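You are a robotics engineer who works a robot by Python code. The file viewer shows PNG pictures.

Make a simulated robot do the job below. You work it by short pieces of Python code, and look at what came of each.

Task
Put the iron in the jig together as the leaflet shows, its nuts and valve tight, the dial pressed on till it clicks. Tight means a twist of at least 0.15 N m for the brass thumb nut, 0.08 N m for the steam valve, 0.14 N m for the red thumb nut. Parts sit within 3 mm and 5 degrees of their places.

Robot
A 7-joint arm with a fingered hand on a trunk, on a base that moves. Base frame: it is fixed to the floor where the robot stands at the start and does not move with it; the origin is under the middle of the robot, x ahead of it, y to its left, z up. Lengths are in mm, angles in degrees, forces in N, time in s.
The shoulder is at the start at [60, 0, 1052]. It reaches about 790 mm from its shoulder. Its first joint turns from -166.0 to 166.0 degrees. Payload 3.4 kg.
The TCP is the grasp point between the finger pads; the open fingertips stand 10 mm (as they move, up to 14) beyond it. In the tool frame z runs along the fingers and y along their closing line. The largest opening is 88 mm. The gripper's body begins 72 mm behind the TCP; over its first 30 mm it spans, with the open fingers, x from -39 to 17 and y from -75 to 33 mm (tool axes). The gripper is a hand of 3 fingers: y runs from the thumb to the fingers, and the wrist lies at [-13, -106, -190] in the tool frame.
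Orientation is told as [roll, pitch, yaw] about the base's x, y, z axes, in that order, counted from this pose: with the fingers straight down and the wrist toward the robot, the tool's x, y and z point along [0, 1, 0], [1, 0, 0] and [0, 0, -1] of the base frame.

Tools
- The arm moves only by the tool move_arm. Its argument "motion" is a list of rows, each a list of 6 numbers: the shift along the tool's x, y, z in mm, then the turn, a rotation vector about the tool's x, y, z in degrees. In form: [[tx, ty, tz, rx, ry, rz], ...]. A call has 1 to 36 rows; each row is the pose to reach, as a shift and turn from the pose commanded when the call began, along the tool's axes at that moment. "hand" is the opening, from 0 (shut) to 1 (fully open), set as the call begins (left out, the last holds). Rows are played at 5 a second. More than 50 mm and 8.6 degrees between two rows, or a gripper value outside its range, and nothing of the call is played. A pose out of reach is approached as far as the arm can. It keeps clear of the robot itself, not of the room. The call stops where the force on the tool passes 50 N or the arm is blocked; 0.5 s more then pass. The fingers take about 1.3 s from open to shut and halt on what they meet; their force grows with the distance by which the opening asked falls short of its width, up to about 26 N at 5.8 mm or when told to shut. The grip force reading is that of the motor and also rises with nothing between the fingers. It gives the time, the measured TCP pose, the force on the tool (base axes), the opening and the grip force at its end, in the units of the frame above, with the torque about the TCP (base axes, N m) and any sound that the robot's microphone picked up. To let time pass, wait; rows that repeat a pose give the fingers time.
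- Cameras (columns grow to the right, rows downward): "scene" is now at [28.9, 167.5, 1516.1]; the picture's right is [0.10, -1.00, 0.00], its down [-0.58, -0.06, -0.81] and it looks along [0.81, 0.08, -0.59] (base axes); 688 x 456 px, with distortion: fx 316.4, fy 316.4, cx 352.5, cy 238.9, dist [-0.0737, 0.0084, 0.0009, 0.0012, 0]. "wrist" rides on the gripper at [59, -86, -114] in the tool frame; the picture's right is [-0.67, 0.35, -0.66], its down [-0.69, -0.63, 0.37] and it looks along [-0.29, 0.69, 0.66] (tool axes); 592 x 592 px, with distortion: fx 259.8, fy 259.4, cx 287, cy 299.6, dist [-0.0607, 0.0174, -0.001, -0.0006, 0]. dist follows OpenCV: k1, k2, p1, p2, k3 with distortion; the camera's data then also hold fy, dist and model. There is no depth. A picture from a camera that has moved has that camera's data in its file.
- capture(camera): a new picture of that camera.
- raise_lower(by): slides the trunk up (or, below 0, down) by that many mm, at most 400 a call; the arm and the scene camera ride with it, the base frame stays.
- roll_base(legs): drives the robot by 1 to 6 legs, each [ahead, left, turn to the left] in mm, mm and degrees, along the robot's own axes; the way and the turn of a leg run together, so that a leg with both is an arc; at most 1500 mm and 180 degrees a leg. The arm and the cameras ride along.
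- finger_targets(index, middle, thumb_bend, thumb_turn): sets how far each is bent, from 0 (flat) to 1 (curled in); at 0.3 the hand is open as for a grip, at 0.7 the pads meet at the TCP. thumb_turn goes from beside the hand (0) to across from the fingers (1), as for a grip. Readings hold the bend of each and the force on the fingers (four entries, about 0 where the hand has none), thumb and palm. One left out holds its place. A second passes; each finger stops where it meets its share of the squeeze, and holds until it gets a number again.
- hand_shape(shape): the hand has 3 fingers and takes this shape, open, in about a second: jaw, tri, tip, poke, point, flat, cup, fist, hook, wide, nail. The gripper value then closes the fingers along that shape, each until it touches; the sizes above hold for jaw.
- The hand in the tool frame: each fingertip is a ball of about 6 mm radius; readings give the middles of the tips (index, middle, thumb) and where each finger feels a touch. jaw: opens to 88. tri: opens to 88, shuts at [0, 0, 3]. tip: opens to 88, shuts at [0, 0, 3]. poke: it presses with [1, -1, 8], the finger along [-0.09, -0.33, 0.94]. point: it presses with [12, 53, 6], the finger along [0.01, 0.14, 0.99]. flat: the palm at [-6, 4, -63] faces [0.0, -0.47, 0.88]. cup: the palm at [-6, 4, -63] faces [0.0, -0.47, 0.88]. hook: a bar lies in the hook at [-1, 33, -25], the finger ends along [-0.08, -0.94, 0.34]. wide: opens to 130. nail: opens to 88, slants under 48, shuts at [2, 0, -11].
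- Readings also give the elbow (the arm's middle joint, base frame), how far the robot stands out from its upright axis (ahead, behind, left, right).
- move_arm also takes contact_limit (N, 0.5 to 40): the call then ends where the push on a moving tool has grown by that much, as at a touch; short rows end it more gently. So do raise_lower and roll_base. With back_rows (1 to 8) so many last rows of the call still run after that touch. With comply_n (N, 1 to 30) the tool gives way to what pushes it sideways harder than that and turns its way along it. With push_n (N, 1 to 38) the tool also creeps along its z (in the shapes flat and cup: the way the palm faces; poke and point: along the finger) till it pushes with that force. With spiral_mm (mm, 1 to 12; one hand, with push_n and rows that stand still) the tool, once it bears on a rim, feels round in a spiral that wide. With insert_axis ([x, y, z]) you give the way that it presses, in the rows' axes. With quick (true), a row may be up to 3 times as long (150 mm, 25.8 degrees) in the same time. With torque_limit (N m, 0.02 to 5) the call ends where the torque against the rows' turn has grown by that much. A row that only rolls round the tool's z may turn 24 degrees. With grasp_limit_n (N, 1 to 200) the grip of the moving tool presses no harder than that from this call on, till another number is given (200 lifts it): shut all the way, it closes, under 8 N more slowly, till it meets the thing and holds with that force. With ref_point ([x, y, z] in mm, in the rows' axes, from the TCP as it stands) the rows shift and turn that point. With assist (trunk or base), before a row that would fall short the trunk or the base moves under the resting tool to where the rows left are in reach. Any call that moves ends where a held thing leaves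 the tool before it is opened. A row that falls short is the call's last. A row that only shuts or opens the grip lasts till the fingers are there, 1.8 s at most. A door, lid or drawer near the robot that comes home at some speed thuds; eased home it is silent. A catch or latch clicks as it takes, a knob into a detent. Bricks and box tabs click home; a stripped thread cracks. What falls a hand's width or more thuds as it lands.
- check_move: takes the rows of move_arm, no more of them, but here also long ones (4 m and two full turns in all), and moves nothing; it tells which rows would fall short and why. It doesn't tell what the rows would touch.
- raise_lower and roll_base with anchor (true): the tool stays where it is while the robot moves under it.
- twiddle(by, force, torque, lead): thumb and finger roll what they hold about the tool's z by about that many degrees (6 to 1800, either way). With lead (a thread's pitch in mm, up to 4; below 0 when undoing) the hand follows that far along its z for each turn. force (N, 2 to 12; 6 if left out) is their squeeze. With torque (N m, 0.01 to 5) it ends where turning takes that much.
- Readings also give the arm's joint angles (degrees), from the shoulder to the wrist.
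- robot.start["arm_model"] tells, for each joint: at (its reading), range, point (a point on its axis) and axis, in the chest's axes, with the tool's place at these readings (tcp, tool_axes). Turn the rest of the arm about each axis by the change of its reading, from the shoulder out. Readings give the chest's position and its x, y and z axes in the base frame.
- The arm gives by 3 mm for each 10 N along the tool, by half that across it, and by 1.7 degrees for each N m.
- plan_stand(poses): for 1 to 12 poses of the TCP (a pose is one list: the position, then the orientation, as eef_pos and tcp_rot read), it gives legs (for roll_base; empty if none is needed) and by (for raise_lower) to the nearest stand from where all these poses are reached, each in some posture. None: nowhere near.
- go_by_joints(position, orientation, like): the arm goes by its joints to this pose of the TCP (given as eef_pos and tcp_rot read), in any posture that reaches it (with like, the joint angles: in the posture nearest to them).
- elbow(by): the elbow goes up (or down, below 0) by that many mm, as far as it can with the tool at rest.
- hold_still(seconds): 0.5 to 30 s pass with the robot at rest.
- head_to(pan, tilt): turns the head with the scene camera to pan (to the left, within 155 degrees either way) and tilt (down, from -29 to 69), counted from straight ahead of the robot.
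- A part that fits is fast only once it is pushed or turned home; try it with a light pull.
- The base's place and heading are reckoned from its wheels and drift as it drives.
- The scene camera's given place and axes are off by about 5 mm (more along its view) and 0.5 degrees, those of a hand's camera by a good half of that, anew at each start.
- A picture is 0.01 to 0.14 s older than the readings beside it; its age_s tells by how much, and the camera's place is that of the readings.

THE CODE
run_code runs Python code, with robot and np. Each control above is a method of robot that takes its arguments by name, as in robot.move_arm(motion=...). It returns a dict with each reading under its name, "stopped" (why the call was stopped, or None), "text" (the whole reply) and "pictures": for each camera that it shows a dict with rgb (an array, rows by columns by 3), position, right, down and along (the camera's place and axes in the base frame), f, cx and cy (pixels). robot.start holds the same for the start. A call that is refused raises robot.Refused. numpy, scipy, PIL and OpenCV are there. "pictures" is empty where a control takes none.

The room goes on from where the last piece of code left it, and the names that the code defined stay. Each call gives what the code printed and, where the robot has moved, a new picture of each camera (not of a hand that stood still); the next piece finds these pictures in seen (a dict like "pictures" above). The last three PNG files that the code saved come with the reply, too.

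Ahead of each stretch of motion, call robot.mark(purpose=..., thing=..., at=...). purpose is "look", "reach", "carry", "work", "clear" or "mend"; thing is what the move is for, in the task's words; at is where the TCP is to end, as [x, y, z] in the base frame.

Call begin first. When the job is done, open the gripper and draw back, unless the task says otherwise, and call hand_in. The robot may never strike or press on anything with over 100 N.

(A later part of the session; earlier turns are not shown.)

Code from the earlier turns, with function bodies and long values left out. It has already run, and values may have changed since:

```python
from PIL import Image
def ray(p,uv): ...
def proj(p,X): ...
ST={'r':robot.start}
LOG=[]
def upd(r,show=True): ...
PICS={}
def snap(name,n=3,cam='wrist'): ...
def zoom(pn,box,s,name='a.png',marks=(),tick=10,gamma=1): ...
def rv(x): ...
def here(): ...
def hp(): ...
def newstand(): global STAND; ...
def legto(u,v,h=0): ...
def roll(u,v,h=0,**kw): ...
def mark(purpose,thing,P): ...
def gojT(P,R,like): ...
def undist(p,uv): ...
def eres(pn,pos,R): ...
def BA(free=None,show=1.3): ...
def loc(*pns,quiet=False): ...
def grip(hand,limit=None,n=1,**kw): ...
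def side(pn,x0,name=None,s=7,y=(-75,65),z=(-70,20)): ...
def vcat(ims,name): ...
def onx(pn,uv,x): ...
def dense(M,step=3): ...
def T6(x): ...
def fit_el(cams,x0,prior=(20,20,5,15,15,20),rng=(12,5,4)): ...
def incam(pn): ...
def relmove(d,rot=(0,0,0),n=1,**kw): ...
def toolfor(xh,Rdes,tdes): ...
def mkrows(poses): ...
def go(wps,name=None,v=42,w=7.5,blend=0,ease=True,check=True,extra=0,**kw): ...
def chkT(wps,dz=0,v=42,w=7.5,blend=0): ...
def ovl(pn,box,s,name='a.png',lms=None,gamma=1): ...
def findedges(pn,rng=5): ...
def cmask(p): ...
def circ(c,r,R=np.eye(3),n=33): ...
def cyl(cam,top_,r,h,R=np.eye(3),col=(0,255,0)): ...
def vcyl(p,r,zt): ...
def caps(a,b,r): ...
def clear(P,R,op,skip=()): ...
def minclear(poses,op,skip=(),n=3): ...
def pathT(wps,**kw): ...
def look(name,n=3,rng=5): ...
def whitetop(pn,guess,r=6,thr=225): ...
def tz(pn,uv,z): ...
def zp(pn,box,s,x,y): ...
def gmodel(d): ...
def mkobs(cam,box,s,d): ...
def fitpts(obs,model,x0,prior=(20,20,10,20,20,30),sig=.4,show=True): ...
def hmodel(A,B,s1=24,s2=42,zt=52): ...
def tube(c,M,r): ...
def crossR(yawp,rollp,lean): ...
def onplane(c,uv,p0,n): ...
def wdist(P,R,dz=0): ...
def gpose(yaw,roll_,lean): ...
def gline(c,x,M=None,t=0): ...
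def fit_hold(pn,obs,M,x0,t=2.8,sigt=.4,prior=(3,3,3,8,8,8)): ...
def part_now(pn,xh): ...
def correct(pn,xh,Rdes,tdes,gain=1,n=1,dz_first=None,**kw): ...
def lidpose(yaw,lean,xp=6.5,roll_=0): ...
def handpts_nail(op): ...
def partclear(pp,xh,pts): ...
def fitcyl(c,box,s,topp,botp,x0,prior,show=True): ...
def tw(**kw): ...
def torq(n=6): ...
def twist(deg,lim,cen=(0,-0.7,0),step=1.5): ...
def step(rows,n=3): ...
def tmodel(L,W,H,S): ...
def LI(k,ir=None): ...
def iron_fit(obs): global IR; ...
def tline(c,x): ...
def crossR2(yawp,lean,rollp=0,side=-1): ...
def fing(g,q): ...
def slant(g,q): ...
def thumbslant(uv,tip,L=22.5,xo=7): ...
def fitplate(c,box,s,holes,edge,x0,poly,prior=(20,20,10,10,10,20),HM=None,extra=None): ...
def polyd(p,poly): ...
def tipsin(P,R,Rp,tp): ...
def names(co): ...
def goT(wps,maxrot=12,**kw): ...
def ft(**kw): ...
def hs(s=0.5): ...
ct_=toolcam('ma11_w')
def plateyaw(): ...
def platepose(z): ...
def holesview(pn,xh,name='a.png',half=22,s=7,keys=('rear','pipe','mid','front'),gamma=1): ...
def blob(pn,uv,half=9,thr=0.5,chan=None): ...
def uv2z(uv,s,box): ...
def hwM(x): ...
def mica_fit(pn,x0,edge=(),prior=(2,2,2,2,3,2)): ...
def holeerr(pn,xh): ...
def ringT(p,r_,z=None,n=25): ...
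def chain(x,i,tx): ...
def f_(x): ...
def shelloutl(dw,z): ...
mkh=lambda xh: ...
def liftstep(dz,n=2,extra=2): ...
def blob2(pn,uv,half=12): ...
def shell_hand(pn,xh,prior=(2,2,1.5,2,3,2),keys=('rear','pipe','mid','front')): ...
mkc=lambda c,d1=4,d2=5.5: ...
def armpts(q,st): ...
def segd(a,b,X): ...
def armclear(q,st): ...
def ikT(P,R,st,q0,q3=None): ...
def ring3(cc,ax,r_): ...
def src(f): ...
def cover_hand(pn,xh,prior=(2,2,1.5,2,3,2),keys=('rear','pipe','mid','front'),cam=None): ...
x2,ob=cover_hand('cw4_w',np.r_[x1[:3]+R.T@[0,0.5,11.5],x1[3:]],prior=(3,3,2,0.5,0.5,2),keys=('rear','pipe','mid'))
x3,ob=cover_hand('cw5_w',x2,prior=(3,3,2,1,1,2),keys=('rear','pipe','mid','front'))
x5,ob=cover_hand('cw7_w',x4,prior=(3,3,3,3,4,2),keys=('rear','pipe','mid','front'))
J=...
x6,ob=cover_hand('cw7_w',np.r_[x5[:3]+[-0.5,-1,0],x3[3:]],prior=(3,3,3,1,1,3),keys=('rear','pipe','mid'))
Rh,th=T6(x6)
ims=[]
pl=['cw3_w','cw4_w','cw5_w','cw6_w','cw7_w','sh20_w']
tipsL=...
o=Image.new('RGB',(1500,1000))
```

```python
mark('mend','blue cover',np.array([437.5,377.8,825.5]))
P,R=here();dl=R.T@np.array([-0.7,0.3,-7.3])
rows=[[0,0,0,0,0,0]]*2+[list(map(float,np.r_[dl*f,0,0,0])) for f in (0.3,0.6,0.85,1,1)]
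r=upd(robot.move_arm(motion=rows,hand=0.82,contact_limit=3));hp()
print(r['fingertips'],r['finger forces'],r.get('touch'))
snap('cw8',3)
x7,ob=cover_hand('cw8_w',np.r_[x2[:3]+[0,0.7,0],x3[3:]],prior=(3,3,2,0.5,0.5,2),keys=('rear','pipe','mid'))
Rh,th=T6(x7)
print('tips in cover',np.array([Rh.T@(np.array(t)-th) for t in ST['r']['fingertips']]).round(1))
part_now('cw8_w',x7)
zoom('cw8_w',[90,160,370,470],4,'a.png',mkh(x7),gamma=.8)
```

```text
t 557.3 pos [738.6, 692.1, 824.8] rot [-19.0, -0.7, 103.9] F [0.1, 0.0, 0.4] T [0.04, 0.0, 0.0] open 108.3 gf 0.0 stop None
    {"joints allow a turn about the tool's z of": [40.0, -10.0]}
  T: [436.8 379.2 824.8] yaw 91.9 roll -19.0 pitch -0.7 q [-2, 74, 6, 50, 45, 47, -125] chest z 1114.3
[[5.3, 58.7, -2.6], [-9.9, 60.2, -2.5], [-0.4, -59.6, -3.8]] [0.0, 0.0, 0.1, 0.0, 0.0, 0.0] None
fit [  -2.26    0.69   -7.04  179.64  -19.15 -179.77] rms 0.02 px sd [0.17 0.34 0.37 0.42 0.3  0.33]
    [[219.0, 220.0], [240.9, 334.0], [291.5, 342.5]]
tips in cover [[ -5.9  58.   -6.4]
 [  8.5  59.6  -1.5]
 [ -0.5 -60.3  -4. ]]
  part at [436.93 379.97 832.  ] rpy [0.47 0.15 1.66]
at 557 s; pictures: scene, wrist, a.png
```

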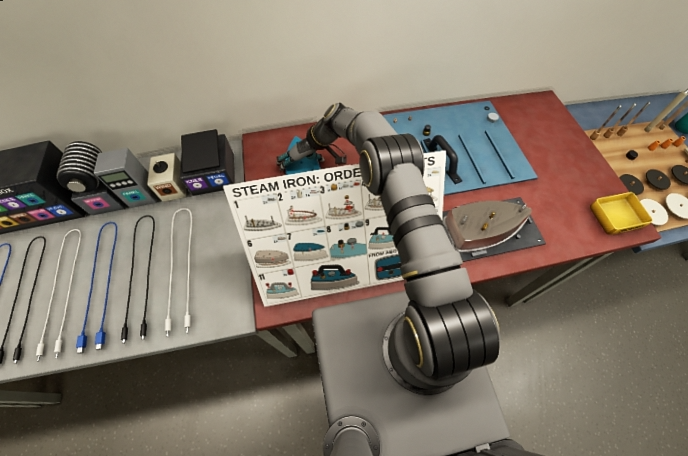

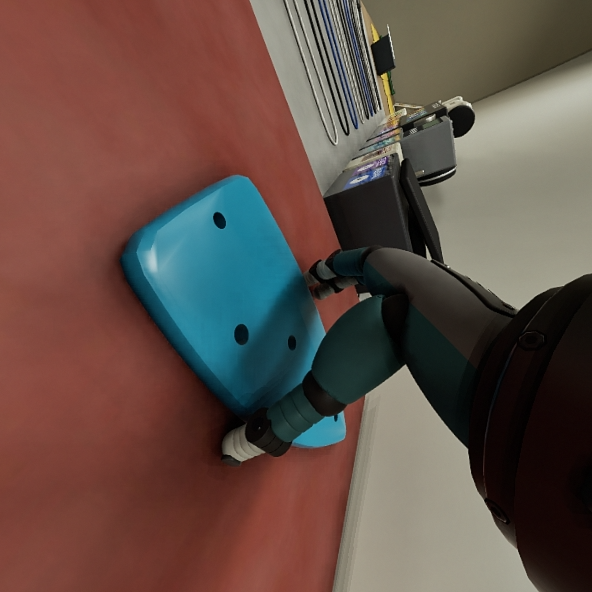

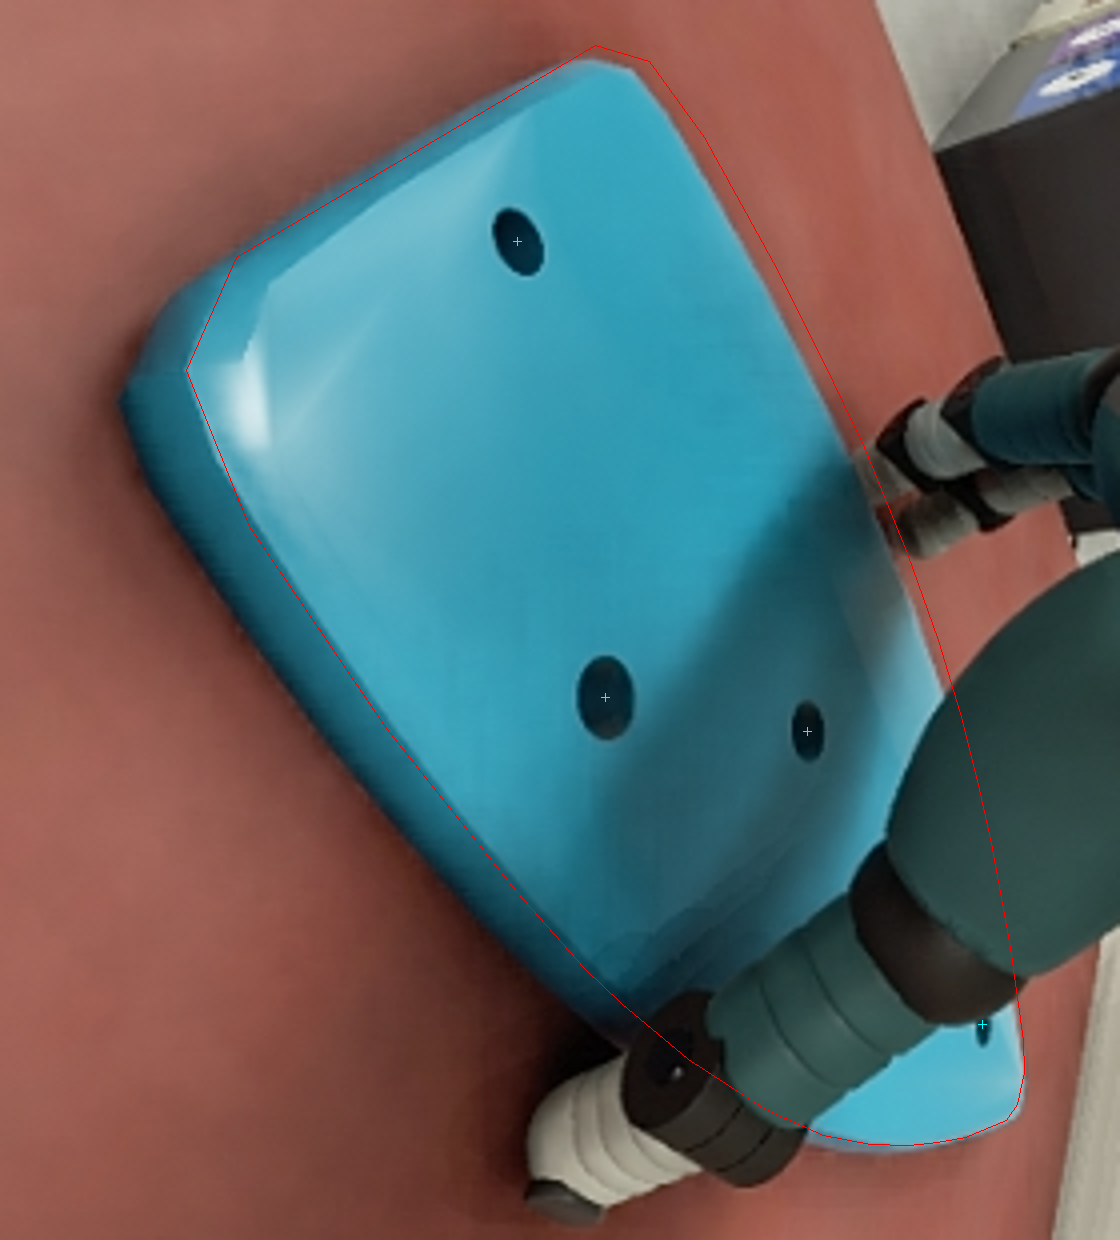

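```python
r=grip(0.66,17,n=5)
print(r.get('touch'),r['bend'])
snap('cw9',3);hp()
x8,ob=cover_hand('cw9_w',x7,prior=(3,3,2,1,1,2),keys=('rear','pipe','mid'))
Rh,th=T6(x8)
print('tips in cover',np.array([Rh.T@(np.array(t)-th) for t in ST['r']['fingertips']]).round(1))
zoom('cw9_w',[90,160,370,470],4,'a.png',mkh(x8),gamma=.8)
```

```text
t 558.8 pos [738.7, 691.7, 827.1] rot [-19.0, -0.6, 103.6] F [-0.4, -0.9, 5.7] T [-0.12, -0.04, -0.05] open 91.9 gf 17.0 stop None
    {'mean force': [0.1, -0.29, 2.78], 'touch': [[5.5, 48.5, -7.4], [-9.3, 47.1, 1.9], [0.0, -46.9, -5.3]], "joints allow a turn about the tool's z of": [40.0, -10.0]}
  tips [[5.3, 53.3, 0.3], [-9.3, 49.8, 1.9], [-0.4, -52.6, -0.4]] ff [14.0, 4.4, 0.0, 0.0, 19.1, 0.0]
[[5.5, 48.5, -7.4], [-9.3, 47.1, 1.9], [0.0, -46.9, -5.3]] [0.28, 0.3, 0.24, 0.98]
  T: [436.8 378.8 827.1] yaw 91.6 roll -19.0 pitch -0.6 q [-2, 74, 6, 50, 45, 47, -124] chest z 1114.3
fit [  -1.89    0.45   -5.23  179.49  -19.26 -179.96] rms 0.03 px sd [0.18 0.35 0.38 0.64 0.36 0.37]
    [[216.1, 222.1], [238.2, 335.2], [288.8, 343.2]]
tips in cover [[ -5.   52.9  -7.1]
 [  9.3  49.4  -3.9]
 [  0.2 -53.   -5.5]]
at 559 s; pictures: scene, wrist, a.png
```

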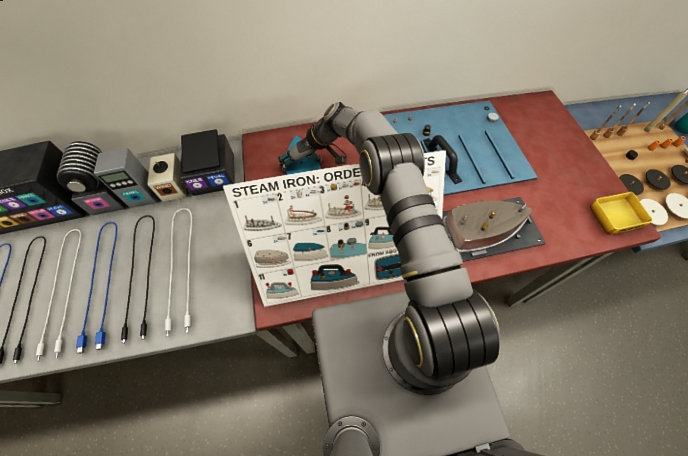

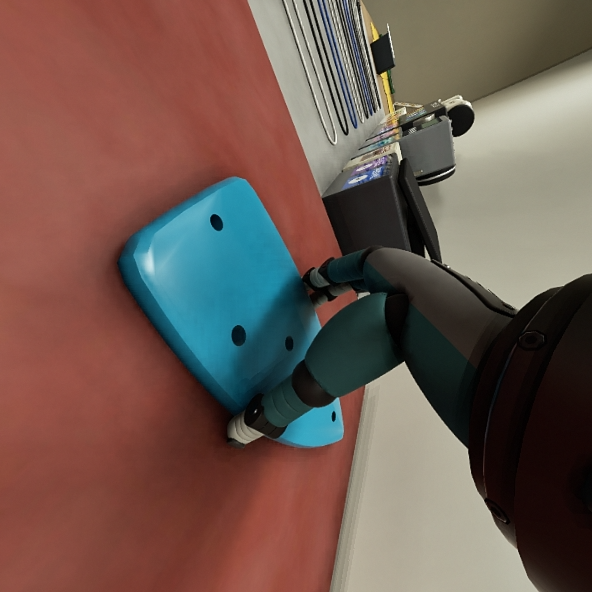

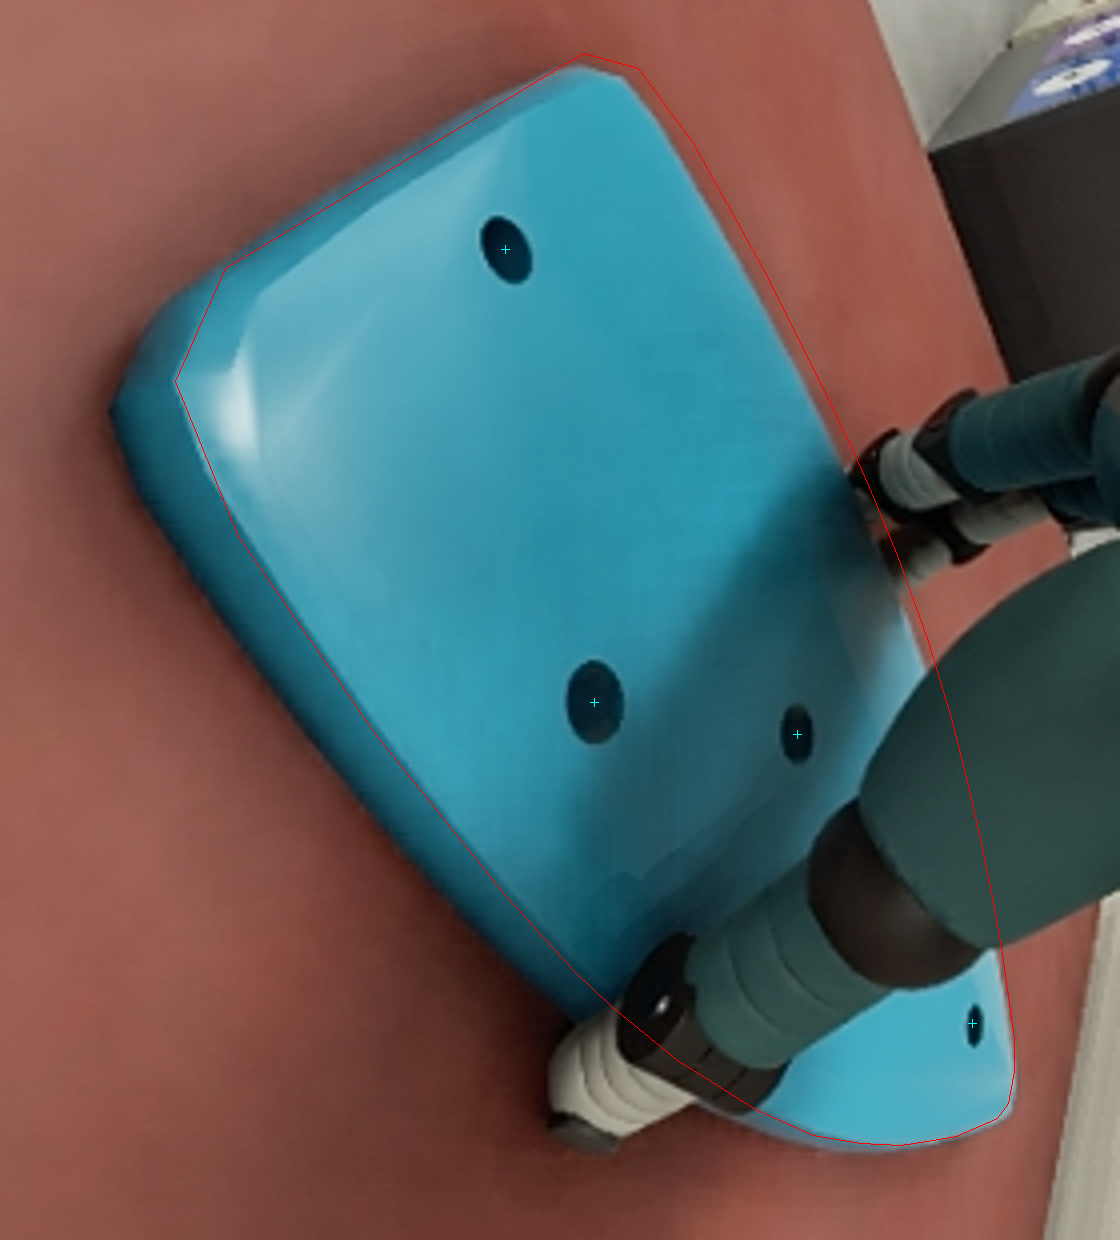

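```python
mark('carry','blue cover',np.array([125.,-53.,900.]))
r=liftstep(9,n=3,extra=3);print(r['opening'],r['grasp_force'],r['bend'])
snap('cw10',3);hp()
x9,ob=cover_hand('cw10_w',x8,prior=(3,3,3,3,4,2),keys=('rear','pipe','mid'))
Rh,th=T6(x9)
print('tips in cover',np.array([Rh.T@(np.array(t)-th) for t in ST['r']['fingertips']]).round(1))
part_now('cw10_w',x9)
zoom('cw10_w',[90,160,370,470],4,'a.png',mkh(x9),gamma=.8)
```

```text
z 833.3 meanF [0.23, 0.15, -0.3] T [-0.05, 0.03, 0.03] touch [[5.7, 46.8, -6.0], [-9.6, 45.5, 2.0], [1.2, -48.8, -0.1]] tips [[4.9, 51.5, 0.7], [-10.3, 49.5, 2.2], [1.1, -53.1, -0.3]] [8.2, 2.3, 0.0, 0.1, 10.1, 0.1] None
87.7 10.5 [0.29, 0.31, 0.34, 0.97]
  T: [437.4 379.6 833.3] yaw 91.9 roll -19.0 pitch -0.7 q [-2, 73, 6, 51, 45, 47, -124] chest z 1114.3
fit [  -0.37   -1.34   -1.96  182.59  -19.34 -178.91] rms 0.03 px sd [0.18 0.36 0.39 0.9  0.42 0.42]
    [[209.8, 224.0], [227.8, 336.3], [282.5, 345.2]]
tips in cover [[ -5.   52.5  -7. ]
 [  9.8  50.9  -3.3]
 [  0.1 -51.8   0.6]]
  part at [437.67 378.17 835.32] rpy [3.64 0.38 0.86]
at 561 s; pictures: scene, wrist, a.png
```

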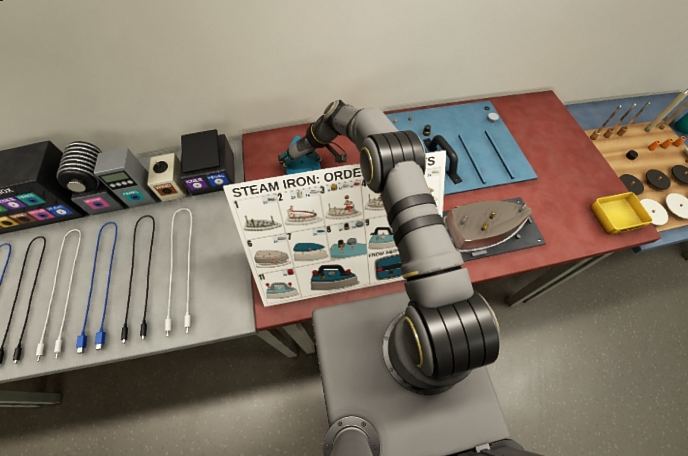

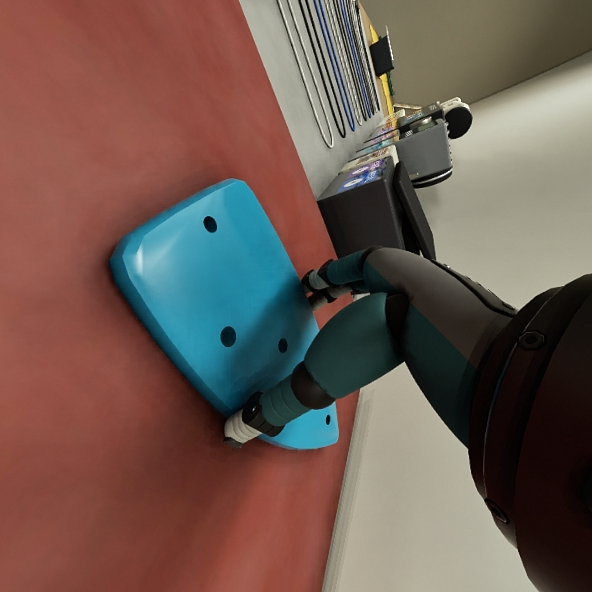

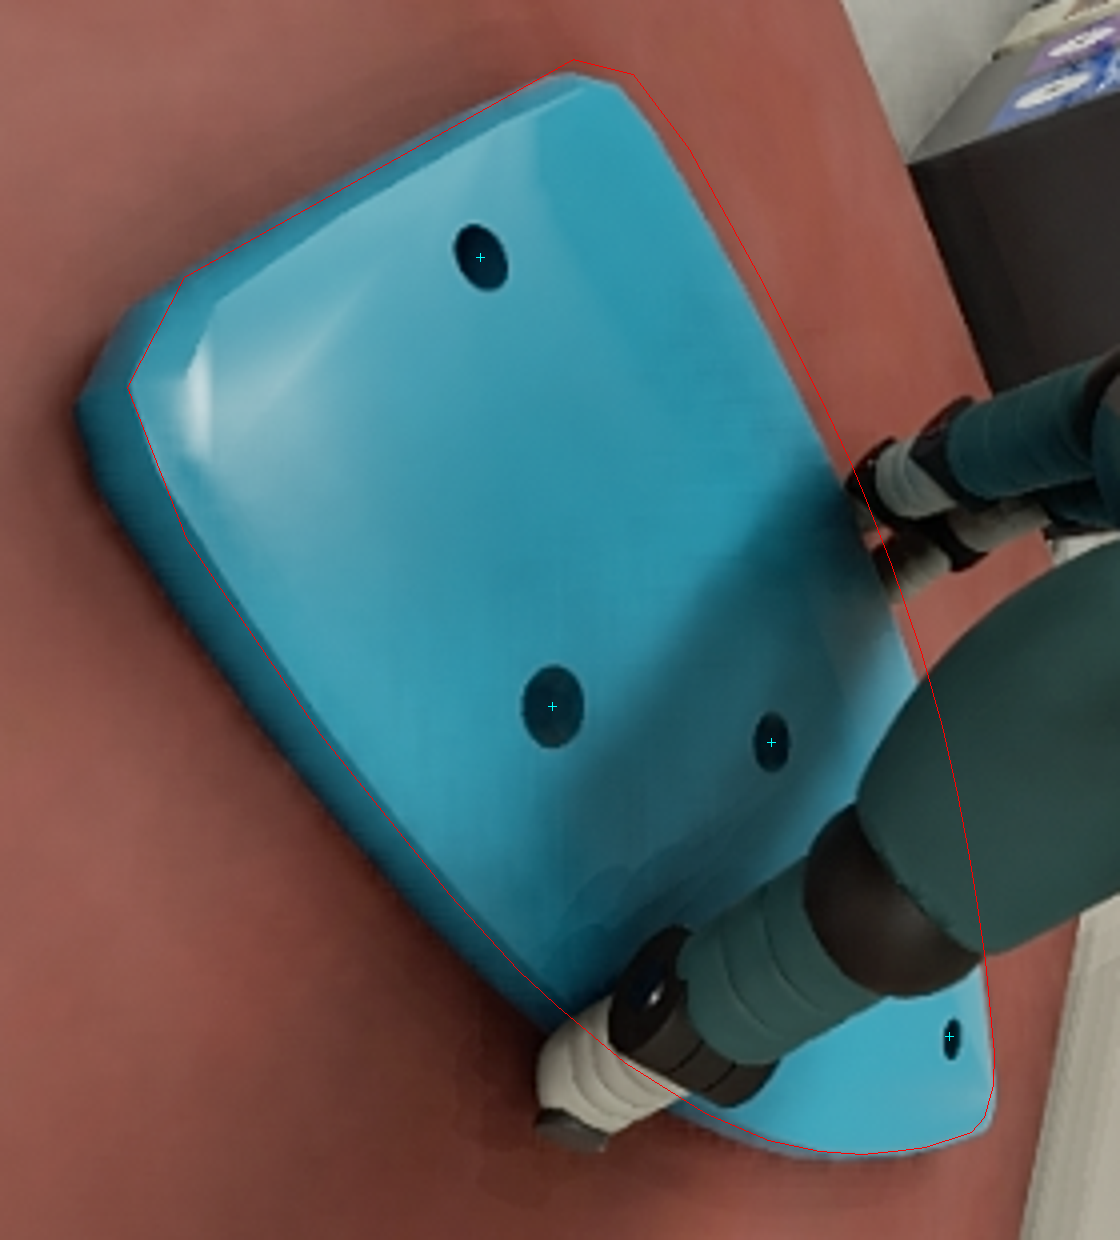

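```python
mark('mend','blue cover',np.array([437.5,378.5,825.3]))
r=relmove([0,0,-5.5],n=3,contact_limit=3)
P,R=here();dl=R.T@np.array([0,-0.3,-2.5])
rows=[[0,0,0,0,0,0]]*1+[list(map(float,np.r_[dl*f,0,0,0])) for f in (0.3,0.7,1,1)]
r=upd(robot.move_arm(motion=rows,hand=0.805));hp()
print(r['fingertips'],r['finger forces'],r.get('touch'))
snap('cw11',3)
x10,ob=cover_hand('cw11_w',x7,prior=(3,3,2,0.5,0.5,2),keys=('rear','pipe','mid'))
Rh,th=T6(x10)
print('tips in cover',np.array([Rh.T@(np.array(t)-th) for t in ST['r']['fingertips']]).round(1))
part_now('cw11_w',x10)
zoom('cw11_w',[90,160,370,470],4,'a.png',mkh(x10),gamma=.8)
```

```text
t 561.4 pos [739.0, 691.7, 833.8] rot [-19.0, -1.0, 103.8] F [0.0, -0.5, 0.8] T [0.06, 0.04, -0.02] open 87.0 gf 8.1 stop stopped in row 1: the force on the tool changed by as much as was asked; the commanded pose now lies on the row's line, as far along as the tool got
    {'touch': [[6.4, 46.0, 1.0], [-8.0, 45.1, 5.2], [0.8, -48.8, 1.4]], "joints allow a turn about the tool's z of": [40.0, -10.0], 'stopped in row 1': "the force on the tool changed by as much as was asked; the commanded pose now lies on the row's line, as far along as the tool got"}
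  T: [437.1 378.7 833.8] yaw 91.8 roll -19.0 pitch -1.0 q [-2, 73, 7, 51, 45, 47, -124] chest z 1114.3
t 563.6 pos [738.4, 692.0, 831.3] rot [-19.0, -0.8, 103.9] F [-0.5, 0.3, 0.1] T [-0.02, 0.01, 0.01] open 100.9 gf 0.0 stop None
    {"joints allow a turn about the tool's z of": [40.0, -10.0]}
  T: [436.6 379.1 831.3] yaw 91.9 roll -19.0 pitch -0.8 q [-2, 73, 7, 51, 45, 47, -124] chest z 1114.3
[[5.1, 57.4, -1.0], [-9.6, 58.2, -2.0], [0.3, -58.8, -2.8]] [0.1, 0.1, 0.0, 0.0, 0.0, 0.0] None
fit [   0.47   -1.09   -1.75  179.6   -19.21 -179.26] rms 0.04 px sd [0.16 0.34 0.39 0.43 0.31 0.32]
    [[207.6, 223.1], [228.6, 335.3], [281.3, 344.1]]
tips in cover [[ -4.8  58.4  -2.1]
 [  8.7  59.4   3.7]
 [  0.5 -57.7   0.9]]
  part at [436.8  378.17 832.3 ] rpy [0.65 0.27 1.17]
at 564 s; pictures: scene, wrist, a.png
```

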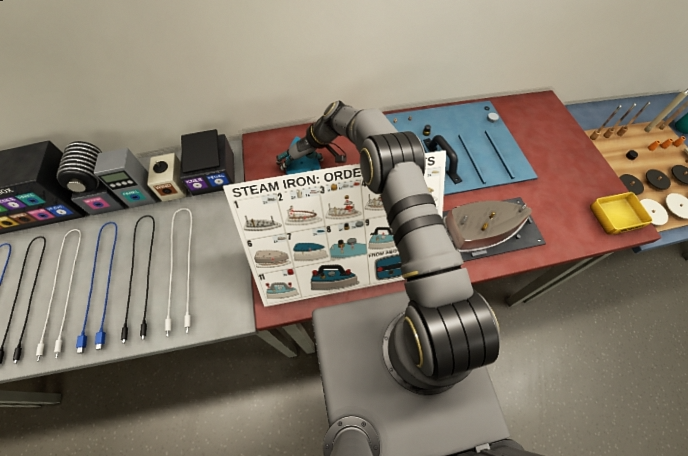

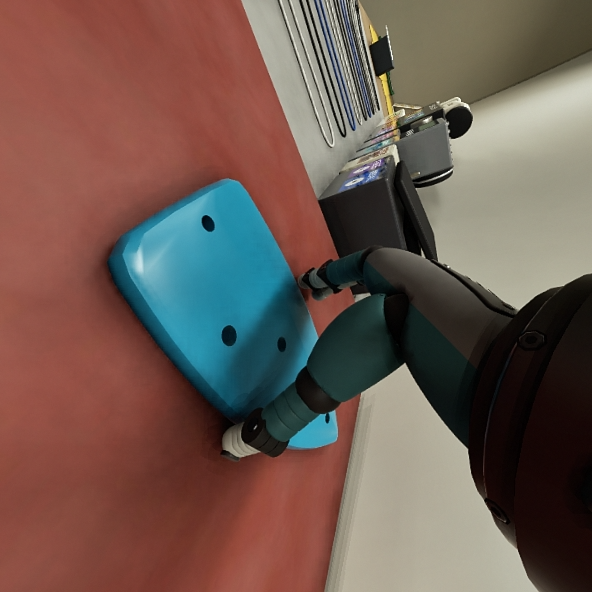

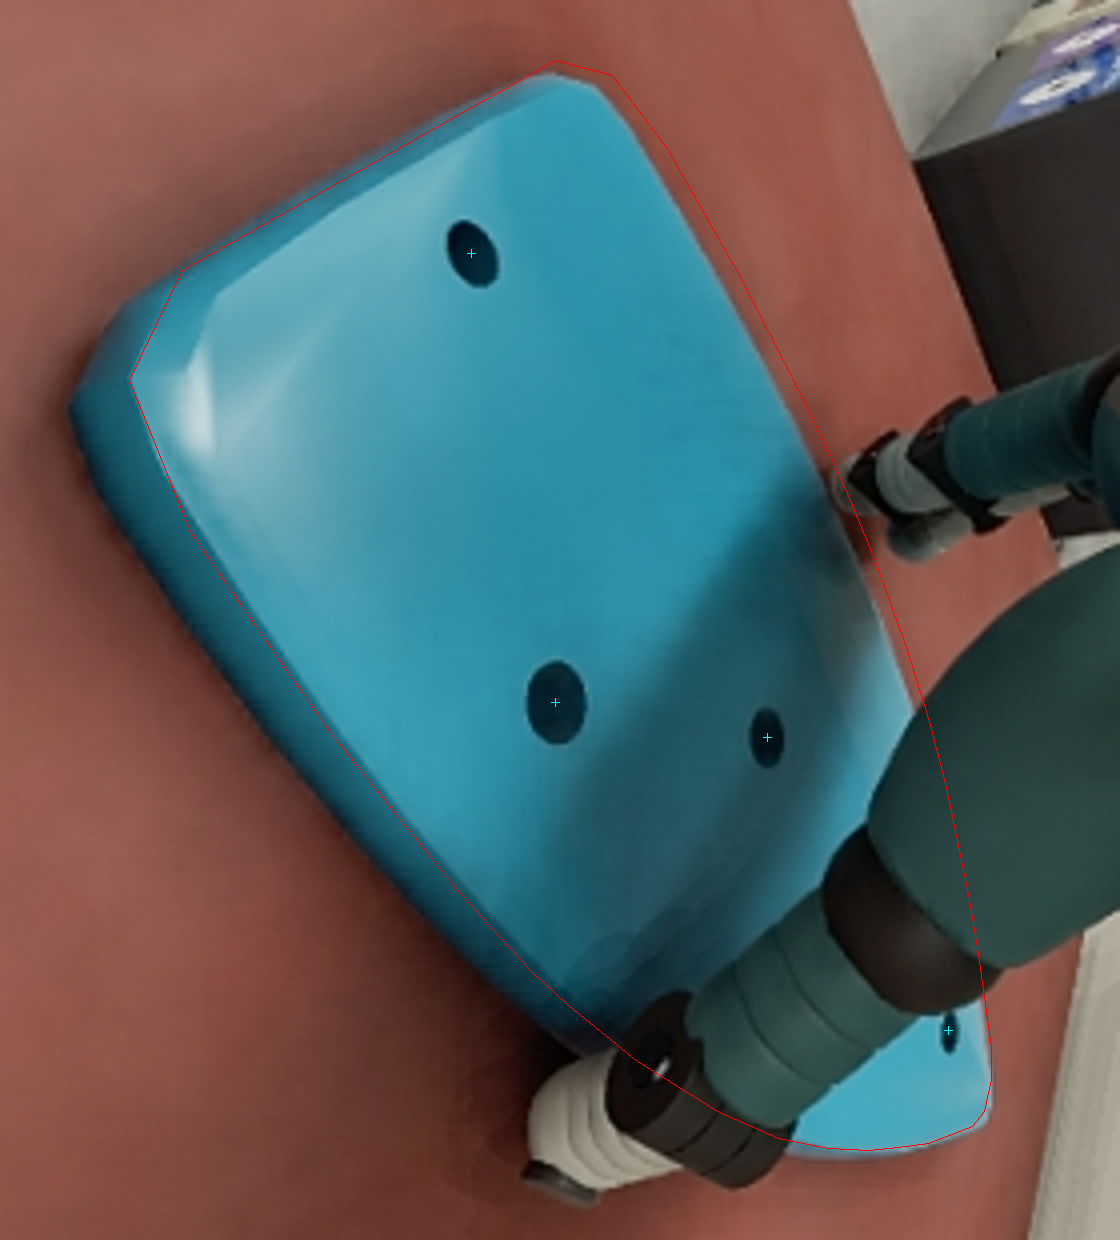

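```python
P,R=here();dl=R.T@np.array([0,-0.6,-6.2])
rows=[list(map(float,np.r_[dl*f,0,0,0])) for f in (0.1,0.35,0.65,0.9,1,1)]
r=upd(robot.move_arm(motion=rows,hand=0.84,contact_limit=3));hp()
print(r['fingertips'],r['finger forces'],r.get('touch'),r['bend'])
snap('cw12',3)
x11,ob=cover_hand('cw12_w',x7,prior=(3,3,2,0.5,0.5,2),keys=('rear','pipe','mid'))
Rh,th=T6(x11)
print('tips in cover',np.array([Rh.T@(np.array(t)-th) for t in ST['r']['fingertips']]).round(1))
part_now('cw12_w',x11)
zoom('cw12_w',[90,160,370,470],4,'a.png',mkh(x11),gamma=.8)
```

```text
t 565.8 pos [739.6, 692.8, 823.8] rot [-19.0, -0.8, 103.9] F [-0.3, -0.5, -0.7] T [-0.02, 0.01, 0.01] open 108.9 gf 0.0 stop None
    {"joints allow a turn about the tool's z of": [40.0, -10.0]}
  T: [437.9 379.7 823.8] yaw 91.9 roll -19.0 pitch -0.8 q [-2, 74, 7, 50, 45, 47, -125] chest z 1114.3
[[4.7, 59.5, -3.8], [-8.8, 60.5, -2.7], [0.1, -60.9, -4.4]] [0.0, 0.0, 0.0, 0.0, 0.0, 0.0] None [0.23, 0.23, 0.0, 1.0]
fit [  -1.53   -0.53   -7.51  179.58  -19.22 -179.34] rms 0.04 px sd [0.16 0.34 0.36 0.43 0.3  0.32]
    [[217.6, 218.7], [239.1, 334.0], [290.5, 343.1]]
tips in cover [[ -5.3  60.   -5.3]
 [  7.8  61.1  -1.9]
 [  0.1 -60.4  -3.7]]
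  part at [436.73 378.51 832.62] rpy [0.65 0.19 1.25]
at 566 s; pictures: scene, wrist, a.png
```

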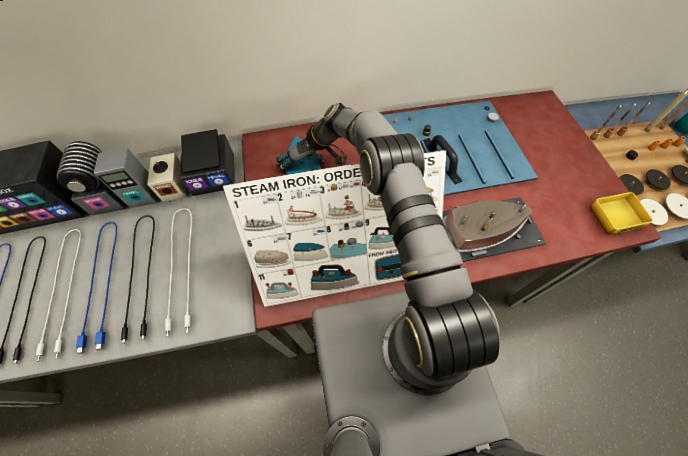

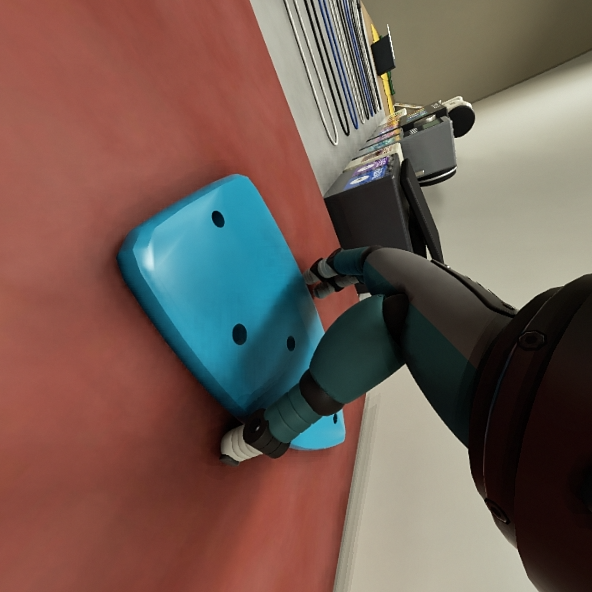

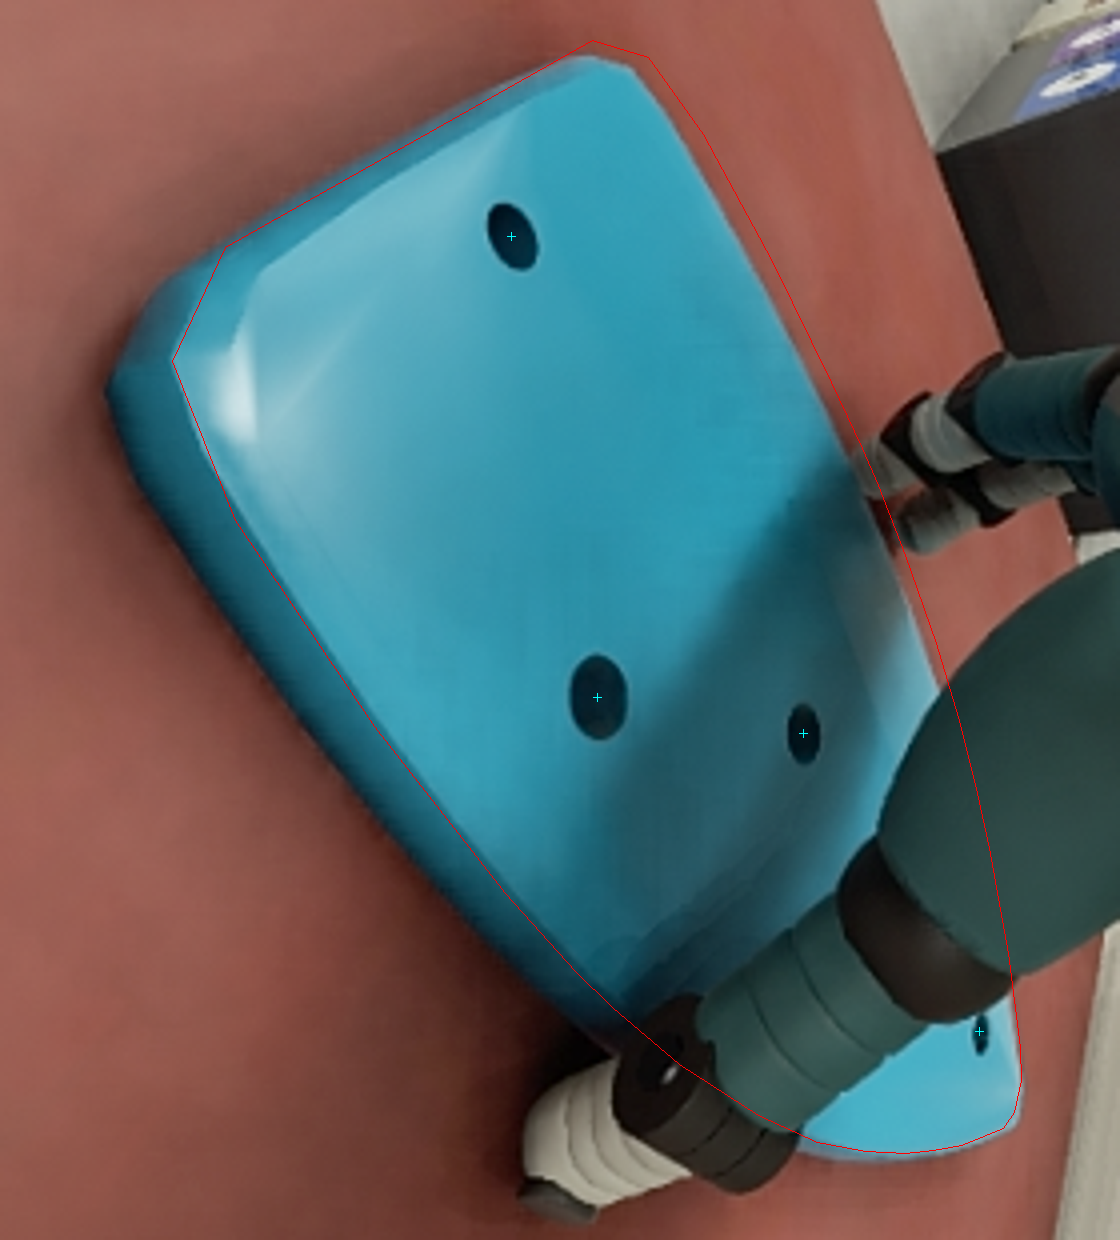

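```python
r=relmove([-0.6,0,2.5],n=1,extra=1)
r=grip(0.70,10,n=5)
print(r.get('touch'),r['bend'])
snap('cw13',3);hp()
x12,ob=cover_hand('cw13_w',x3,prior=(3,3,2,1,1,2),keys=('rear','pipe','mid'))
Rh,th=T6(x12)
print('tips in cover',np.array([Rh.T@(np.array(t)-th) for t in ST['r']['fingertips']]).round(1))
zoom('cw13_w',[90,160,370,470],4,'a.png',mkh(x12),gamma=.8)
```

```text
t 566.4 pos [738.6, 690.9, 828.1] rot [-19.0, -0.8, 103.9] F [-0.4, 0.1, -0.1] T [0.01, 0.0, 0.02] open 108.9 gf 0.1 stop None
    {"joints allow a turn about the tool's z of": [40.0, -10.0]}
  T: [436.6 378.  828.1] yaw 91.9 roll -19.0 pitch -0.8 q [-2, 73, 7, 51, 45, 47, -125] chest z 1114.3
t 568.0 pos [738.3, 690.4, 827.6] rot [-19.1, -0.8, 103.9] F [0.8, 0.0, 2.6] T [-0.02, 0.0, 0.0] open 94.5 gf 10.3 stop None
    {'mean force': [-0.01, -0.11, 0.6], 'touch': [[5.5, 47.9, -4.7], [-7.7, 45.4, 1.6], [0.8, -47.7, -4.5]], "joints allow a turn about the tool's z of": [40.0, -10.0]}
  tips [[5.6, 51.4, 0.7], [-8.9, 50.4, 1.7], [0.2, -52.2, 0.4]] ff [7.7, 2.2, 0.0, 0.1, 10.5, 0.1]
[[5.5, 47.9, -4.7], [-7.7, 45.4, 1.6], [0.8, -47.7, -4.5]] [0.29, 0.3, 0.38, 0.97]
  T: [436.2 377.6 827.6] yaw 91.9 roll -19.1 pitch -0.8 q [-2, 73, 7, 51, 45, 47, -125] chest z 1114.3
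fit [  -1.17   -0.23   -4.26  179.63  -19.13 -179.39] rms 0.02 px sd [0.17 0.35 0.38 0.64 0.36 0.37]
    [[213.6, 222.1], [234.9, 335.0], [286.5, 343.7]]
tips in cover [[ -5.3  51.6  -6.8]
 [  8.8  50.7  -2.9]
 [  0.8 -52.   -5. ]]
at 568 s; pictures: scene, wrist, a.png
```

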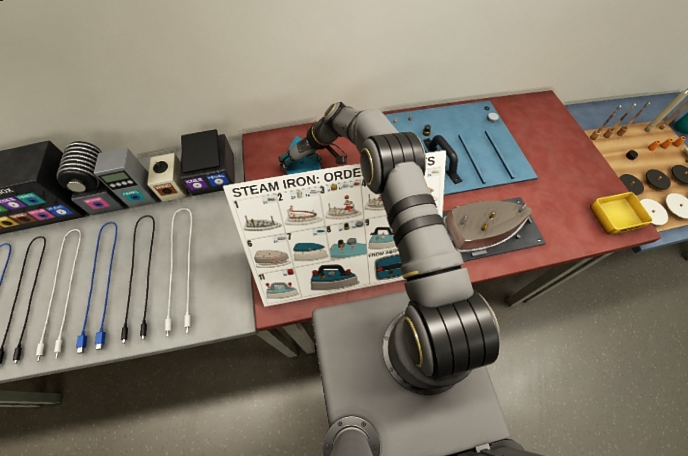

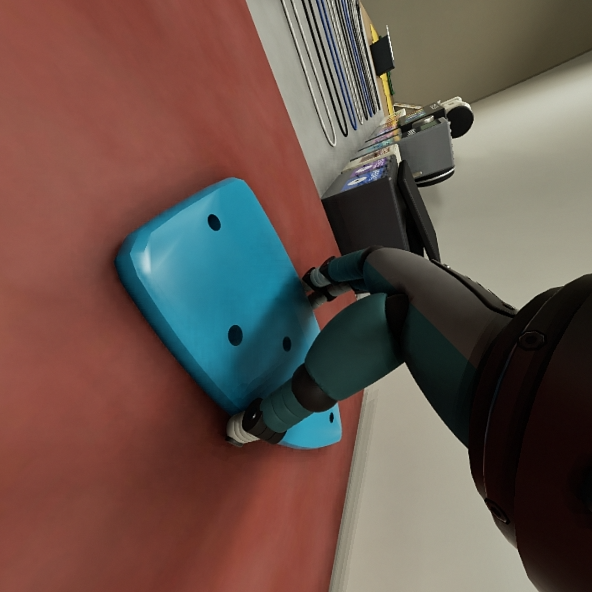

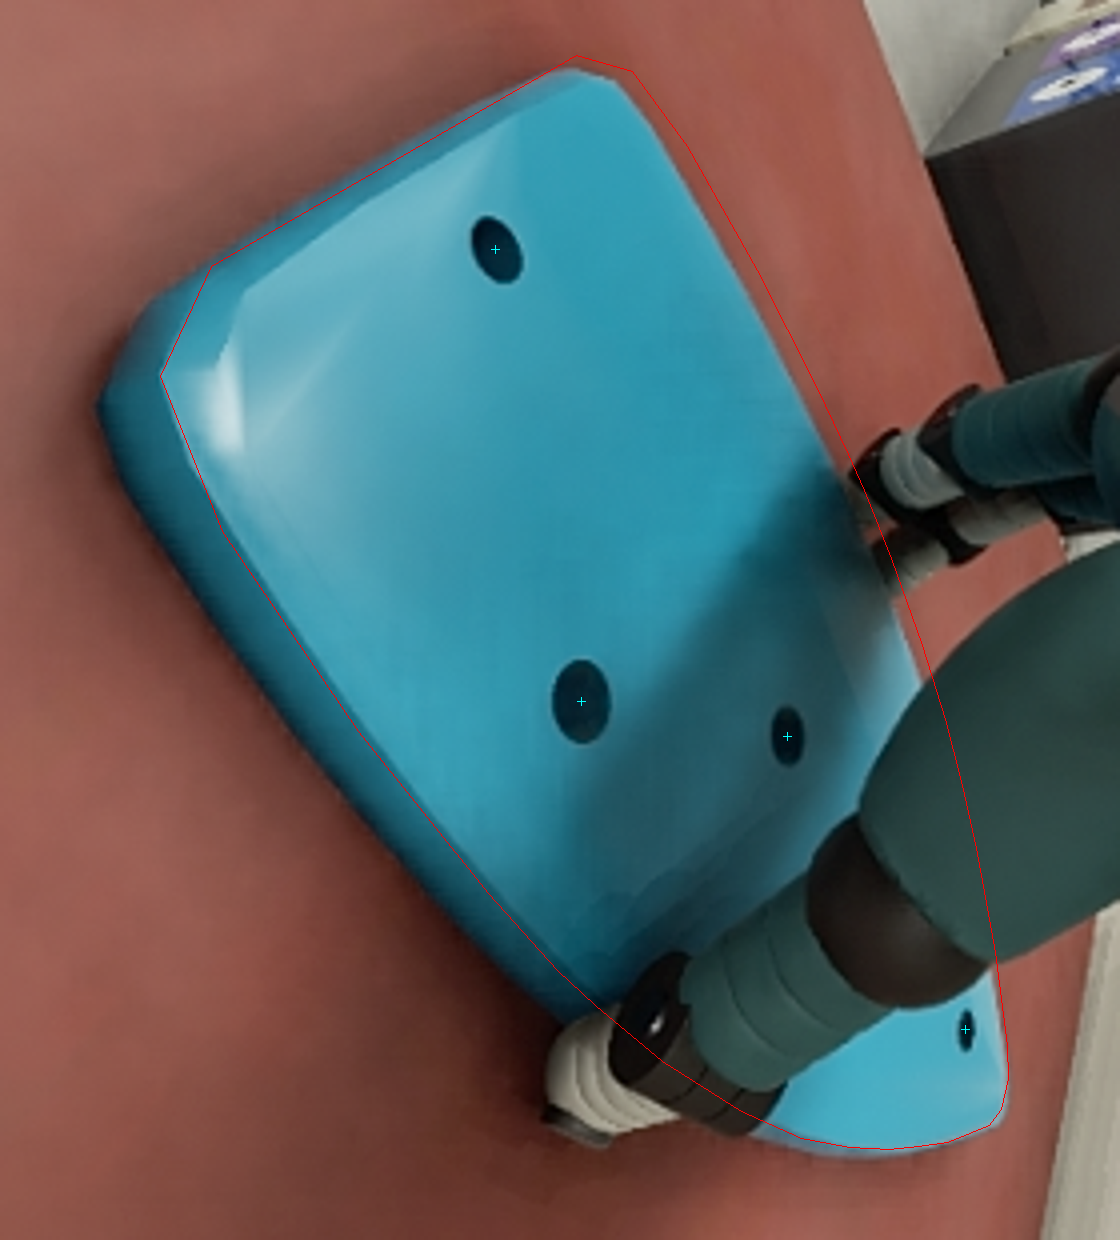

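```python
mark('carry','blue cover',np.array([125.,-53.,900.]))
r=liftstep(8,n=3,extra=3);print(r['opening'],r['grasp_force'],r['bend'])
snap('cw14',3);hp()
x13,ob=cover_hand('cw14_w',x12,prior=(3,3,3,3,4,2),keys=('rear','pipe','mid'))
Rh,th=T6(x13)
print('tips in cover',np.array([Rh.T@(np.array(t)-th) for t in ST['r']['fingertips']]).round(1))
part_now('cw14_w',x13)
zoom('cw14_w',[90,160,370,470],4,'a.png',mkh(x13),gamma=.8)
```

```text
z 834.5 meanF [-0.14, 0.21, -1.31] T [-0.04, 0.01, 0.02] touch [[6.2, 47.2, -5.1], [-7.9, 46.5, 2.1], [0.6, -48.6, -3.5]] tips [[5.6, 51.4, 0.7], [-8.9, 50.4, 1.7], [0.2, -52.2, 0.4]] [8.3, 2.3, 0.0, 0.0, 10.9, 0.0] None
94.2 10.0 [0.29, 0.3, 0.38, 0.97]
  T: [437.1 378.4 834.5] yaw 91.8 roll -19.0 pitch -0.8 q [-2, 72, 7, 52, 45, 47, -124] chest z 1114.3
fit [  -0.77    0.     -3.68  179.92  -18.4  -179.52] rms 0.01 px sd [0.18 0.37 0.39 0.82 0.4  0.4 ]
    [[210.9, 222.7], [232.9, 334.6], [285.6, 343.2]]
tips in cover [[ -5.1  51.4  -6.2]
 [  9.   50.5  -2.6]
 [  0.8 -52.2  -4.1]]
  part at [436.63 378.01 838.89] rpy [ 0.86 -0.59  1.31]
at 569 s; pictures: scene, wrist, a.png
```

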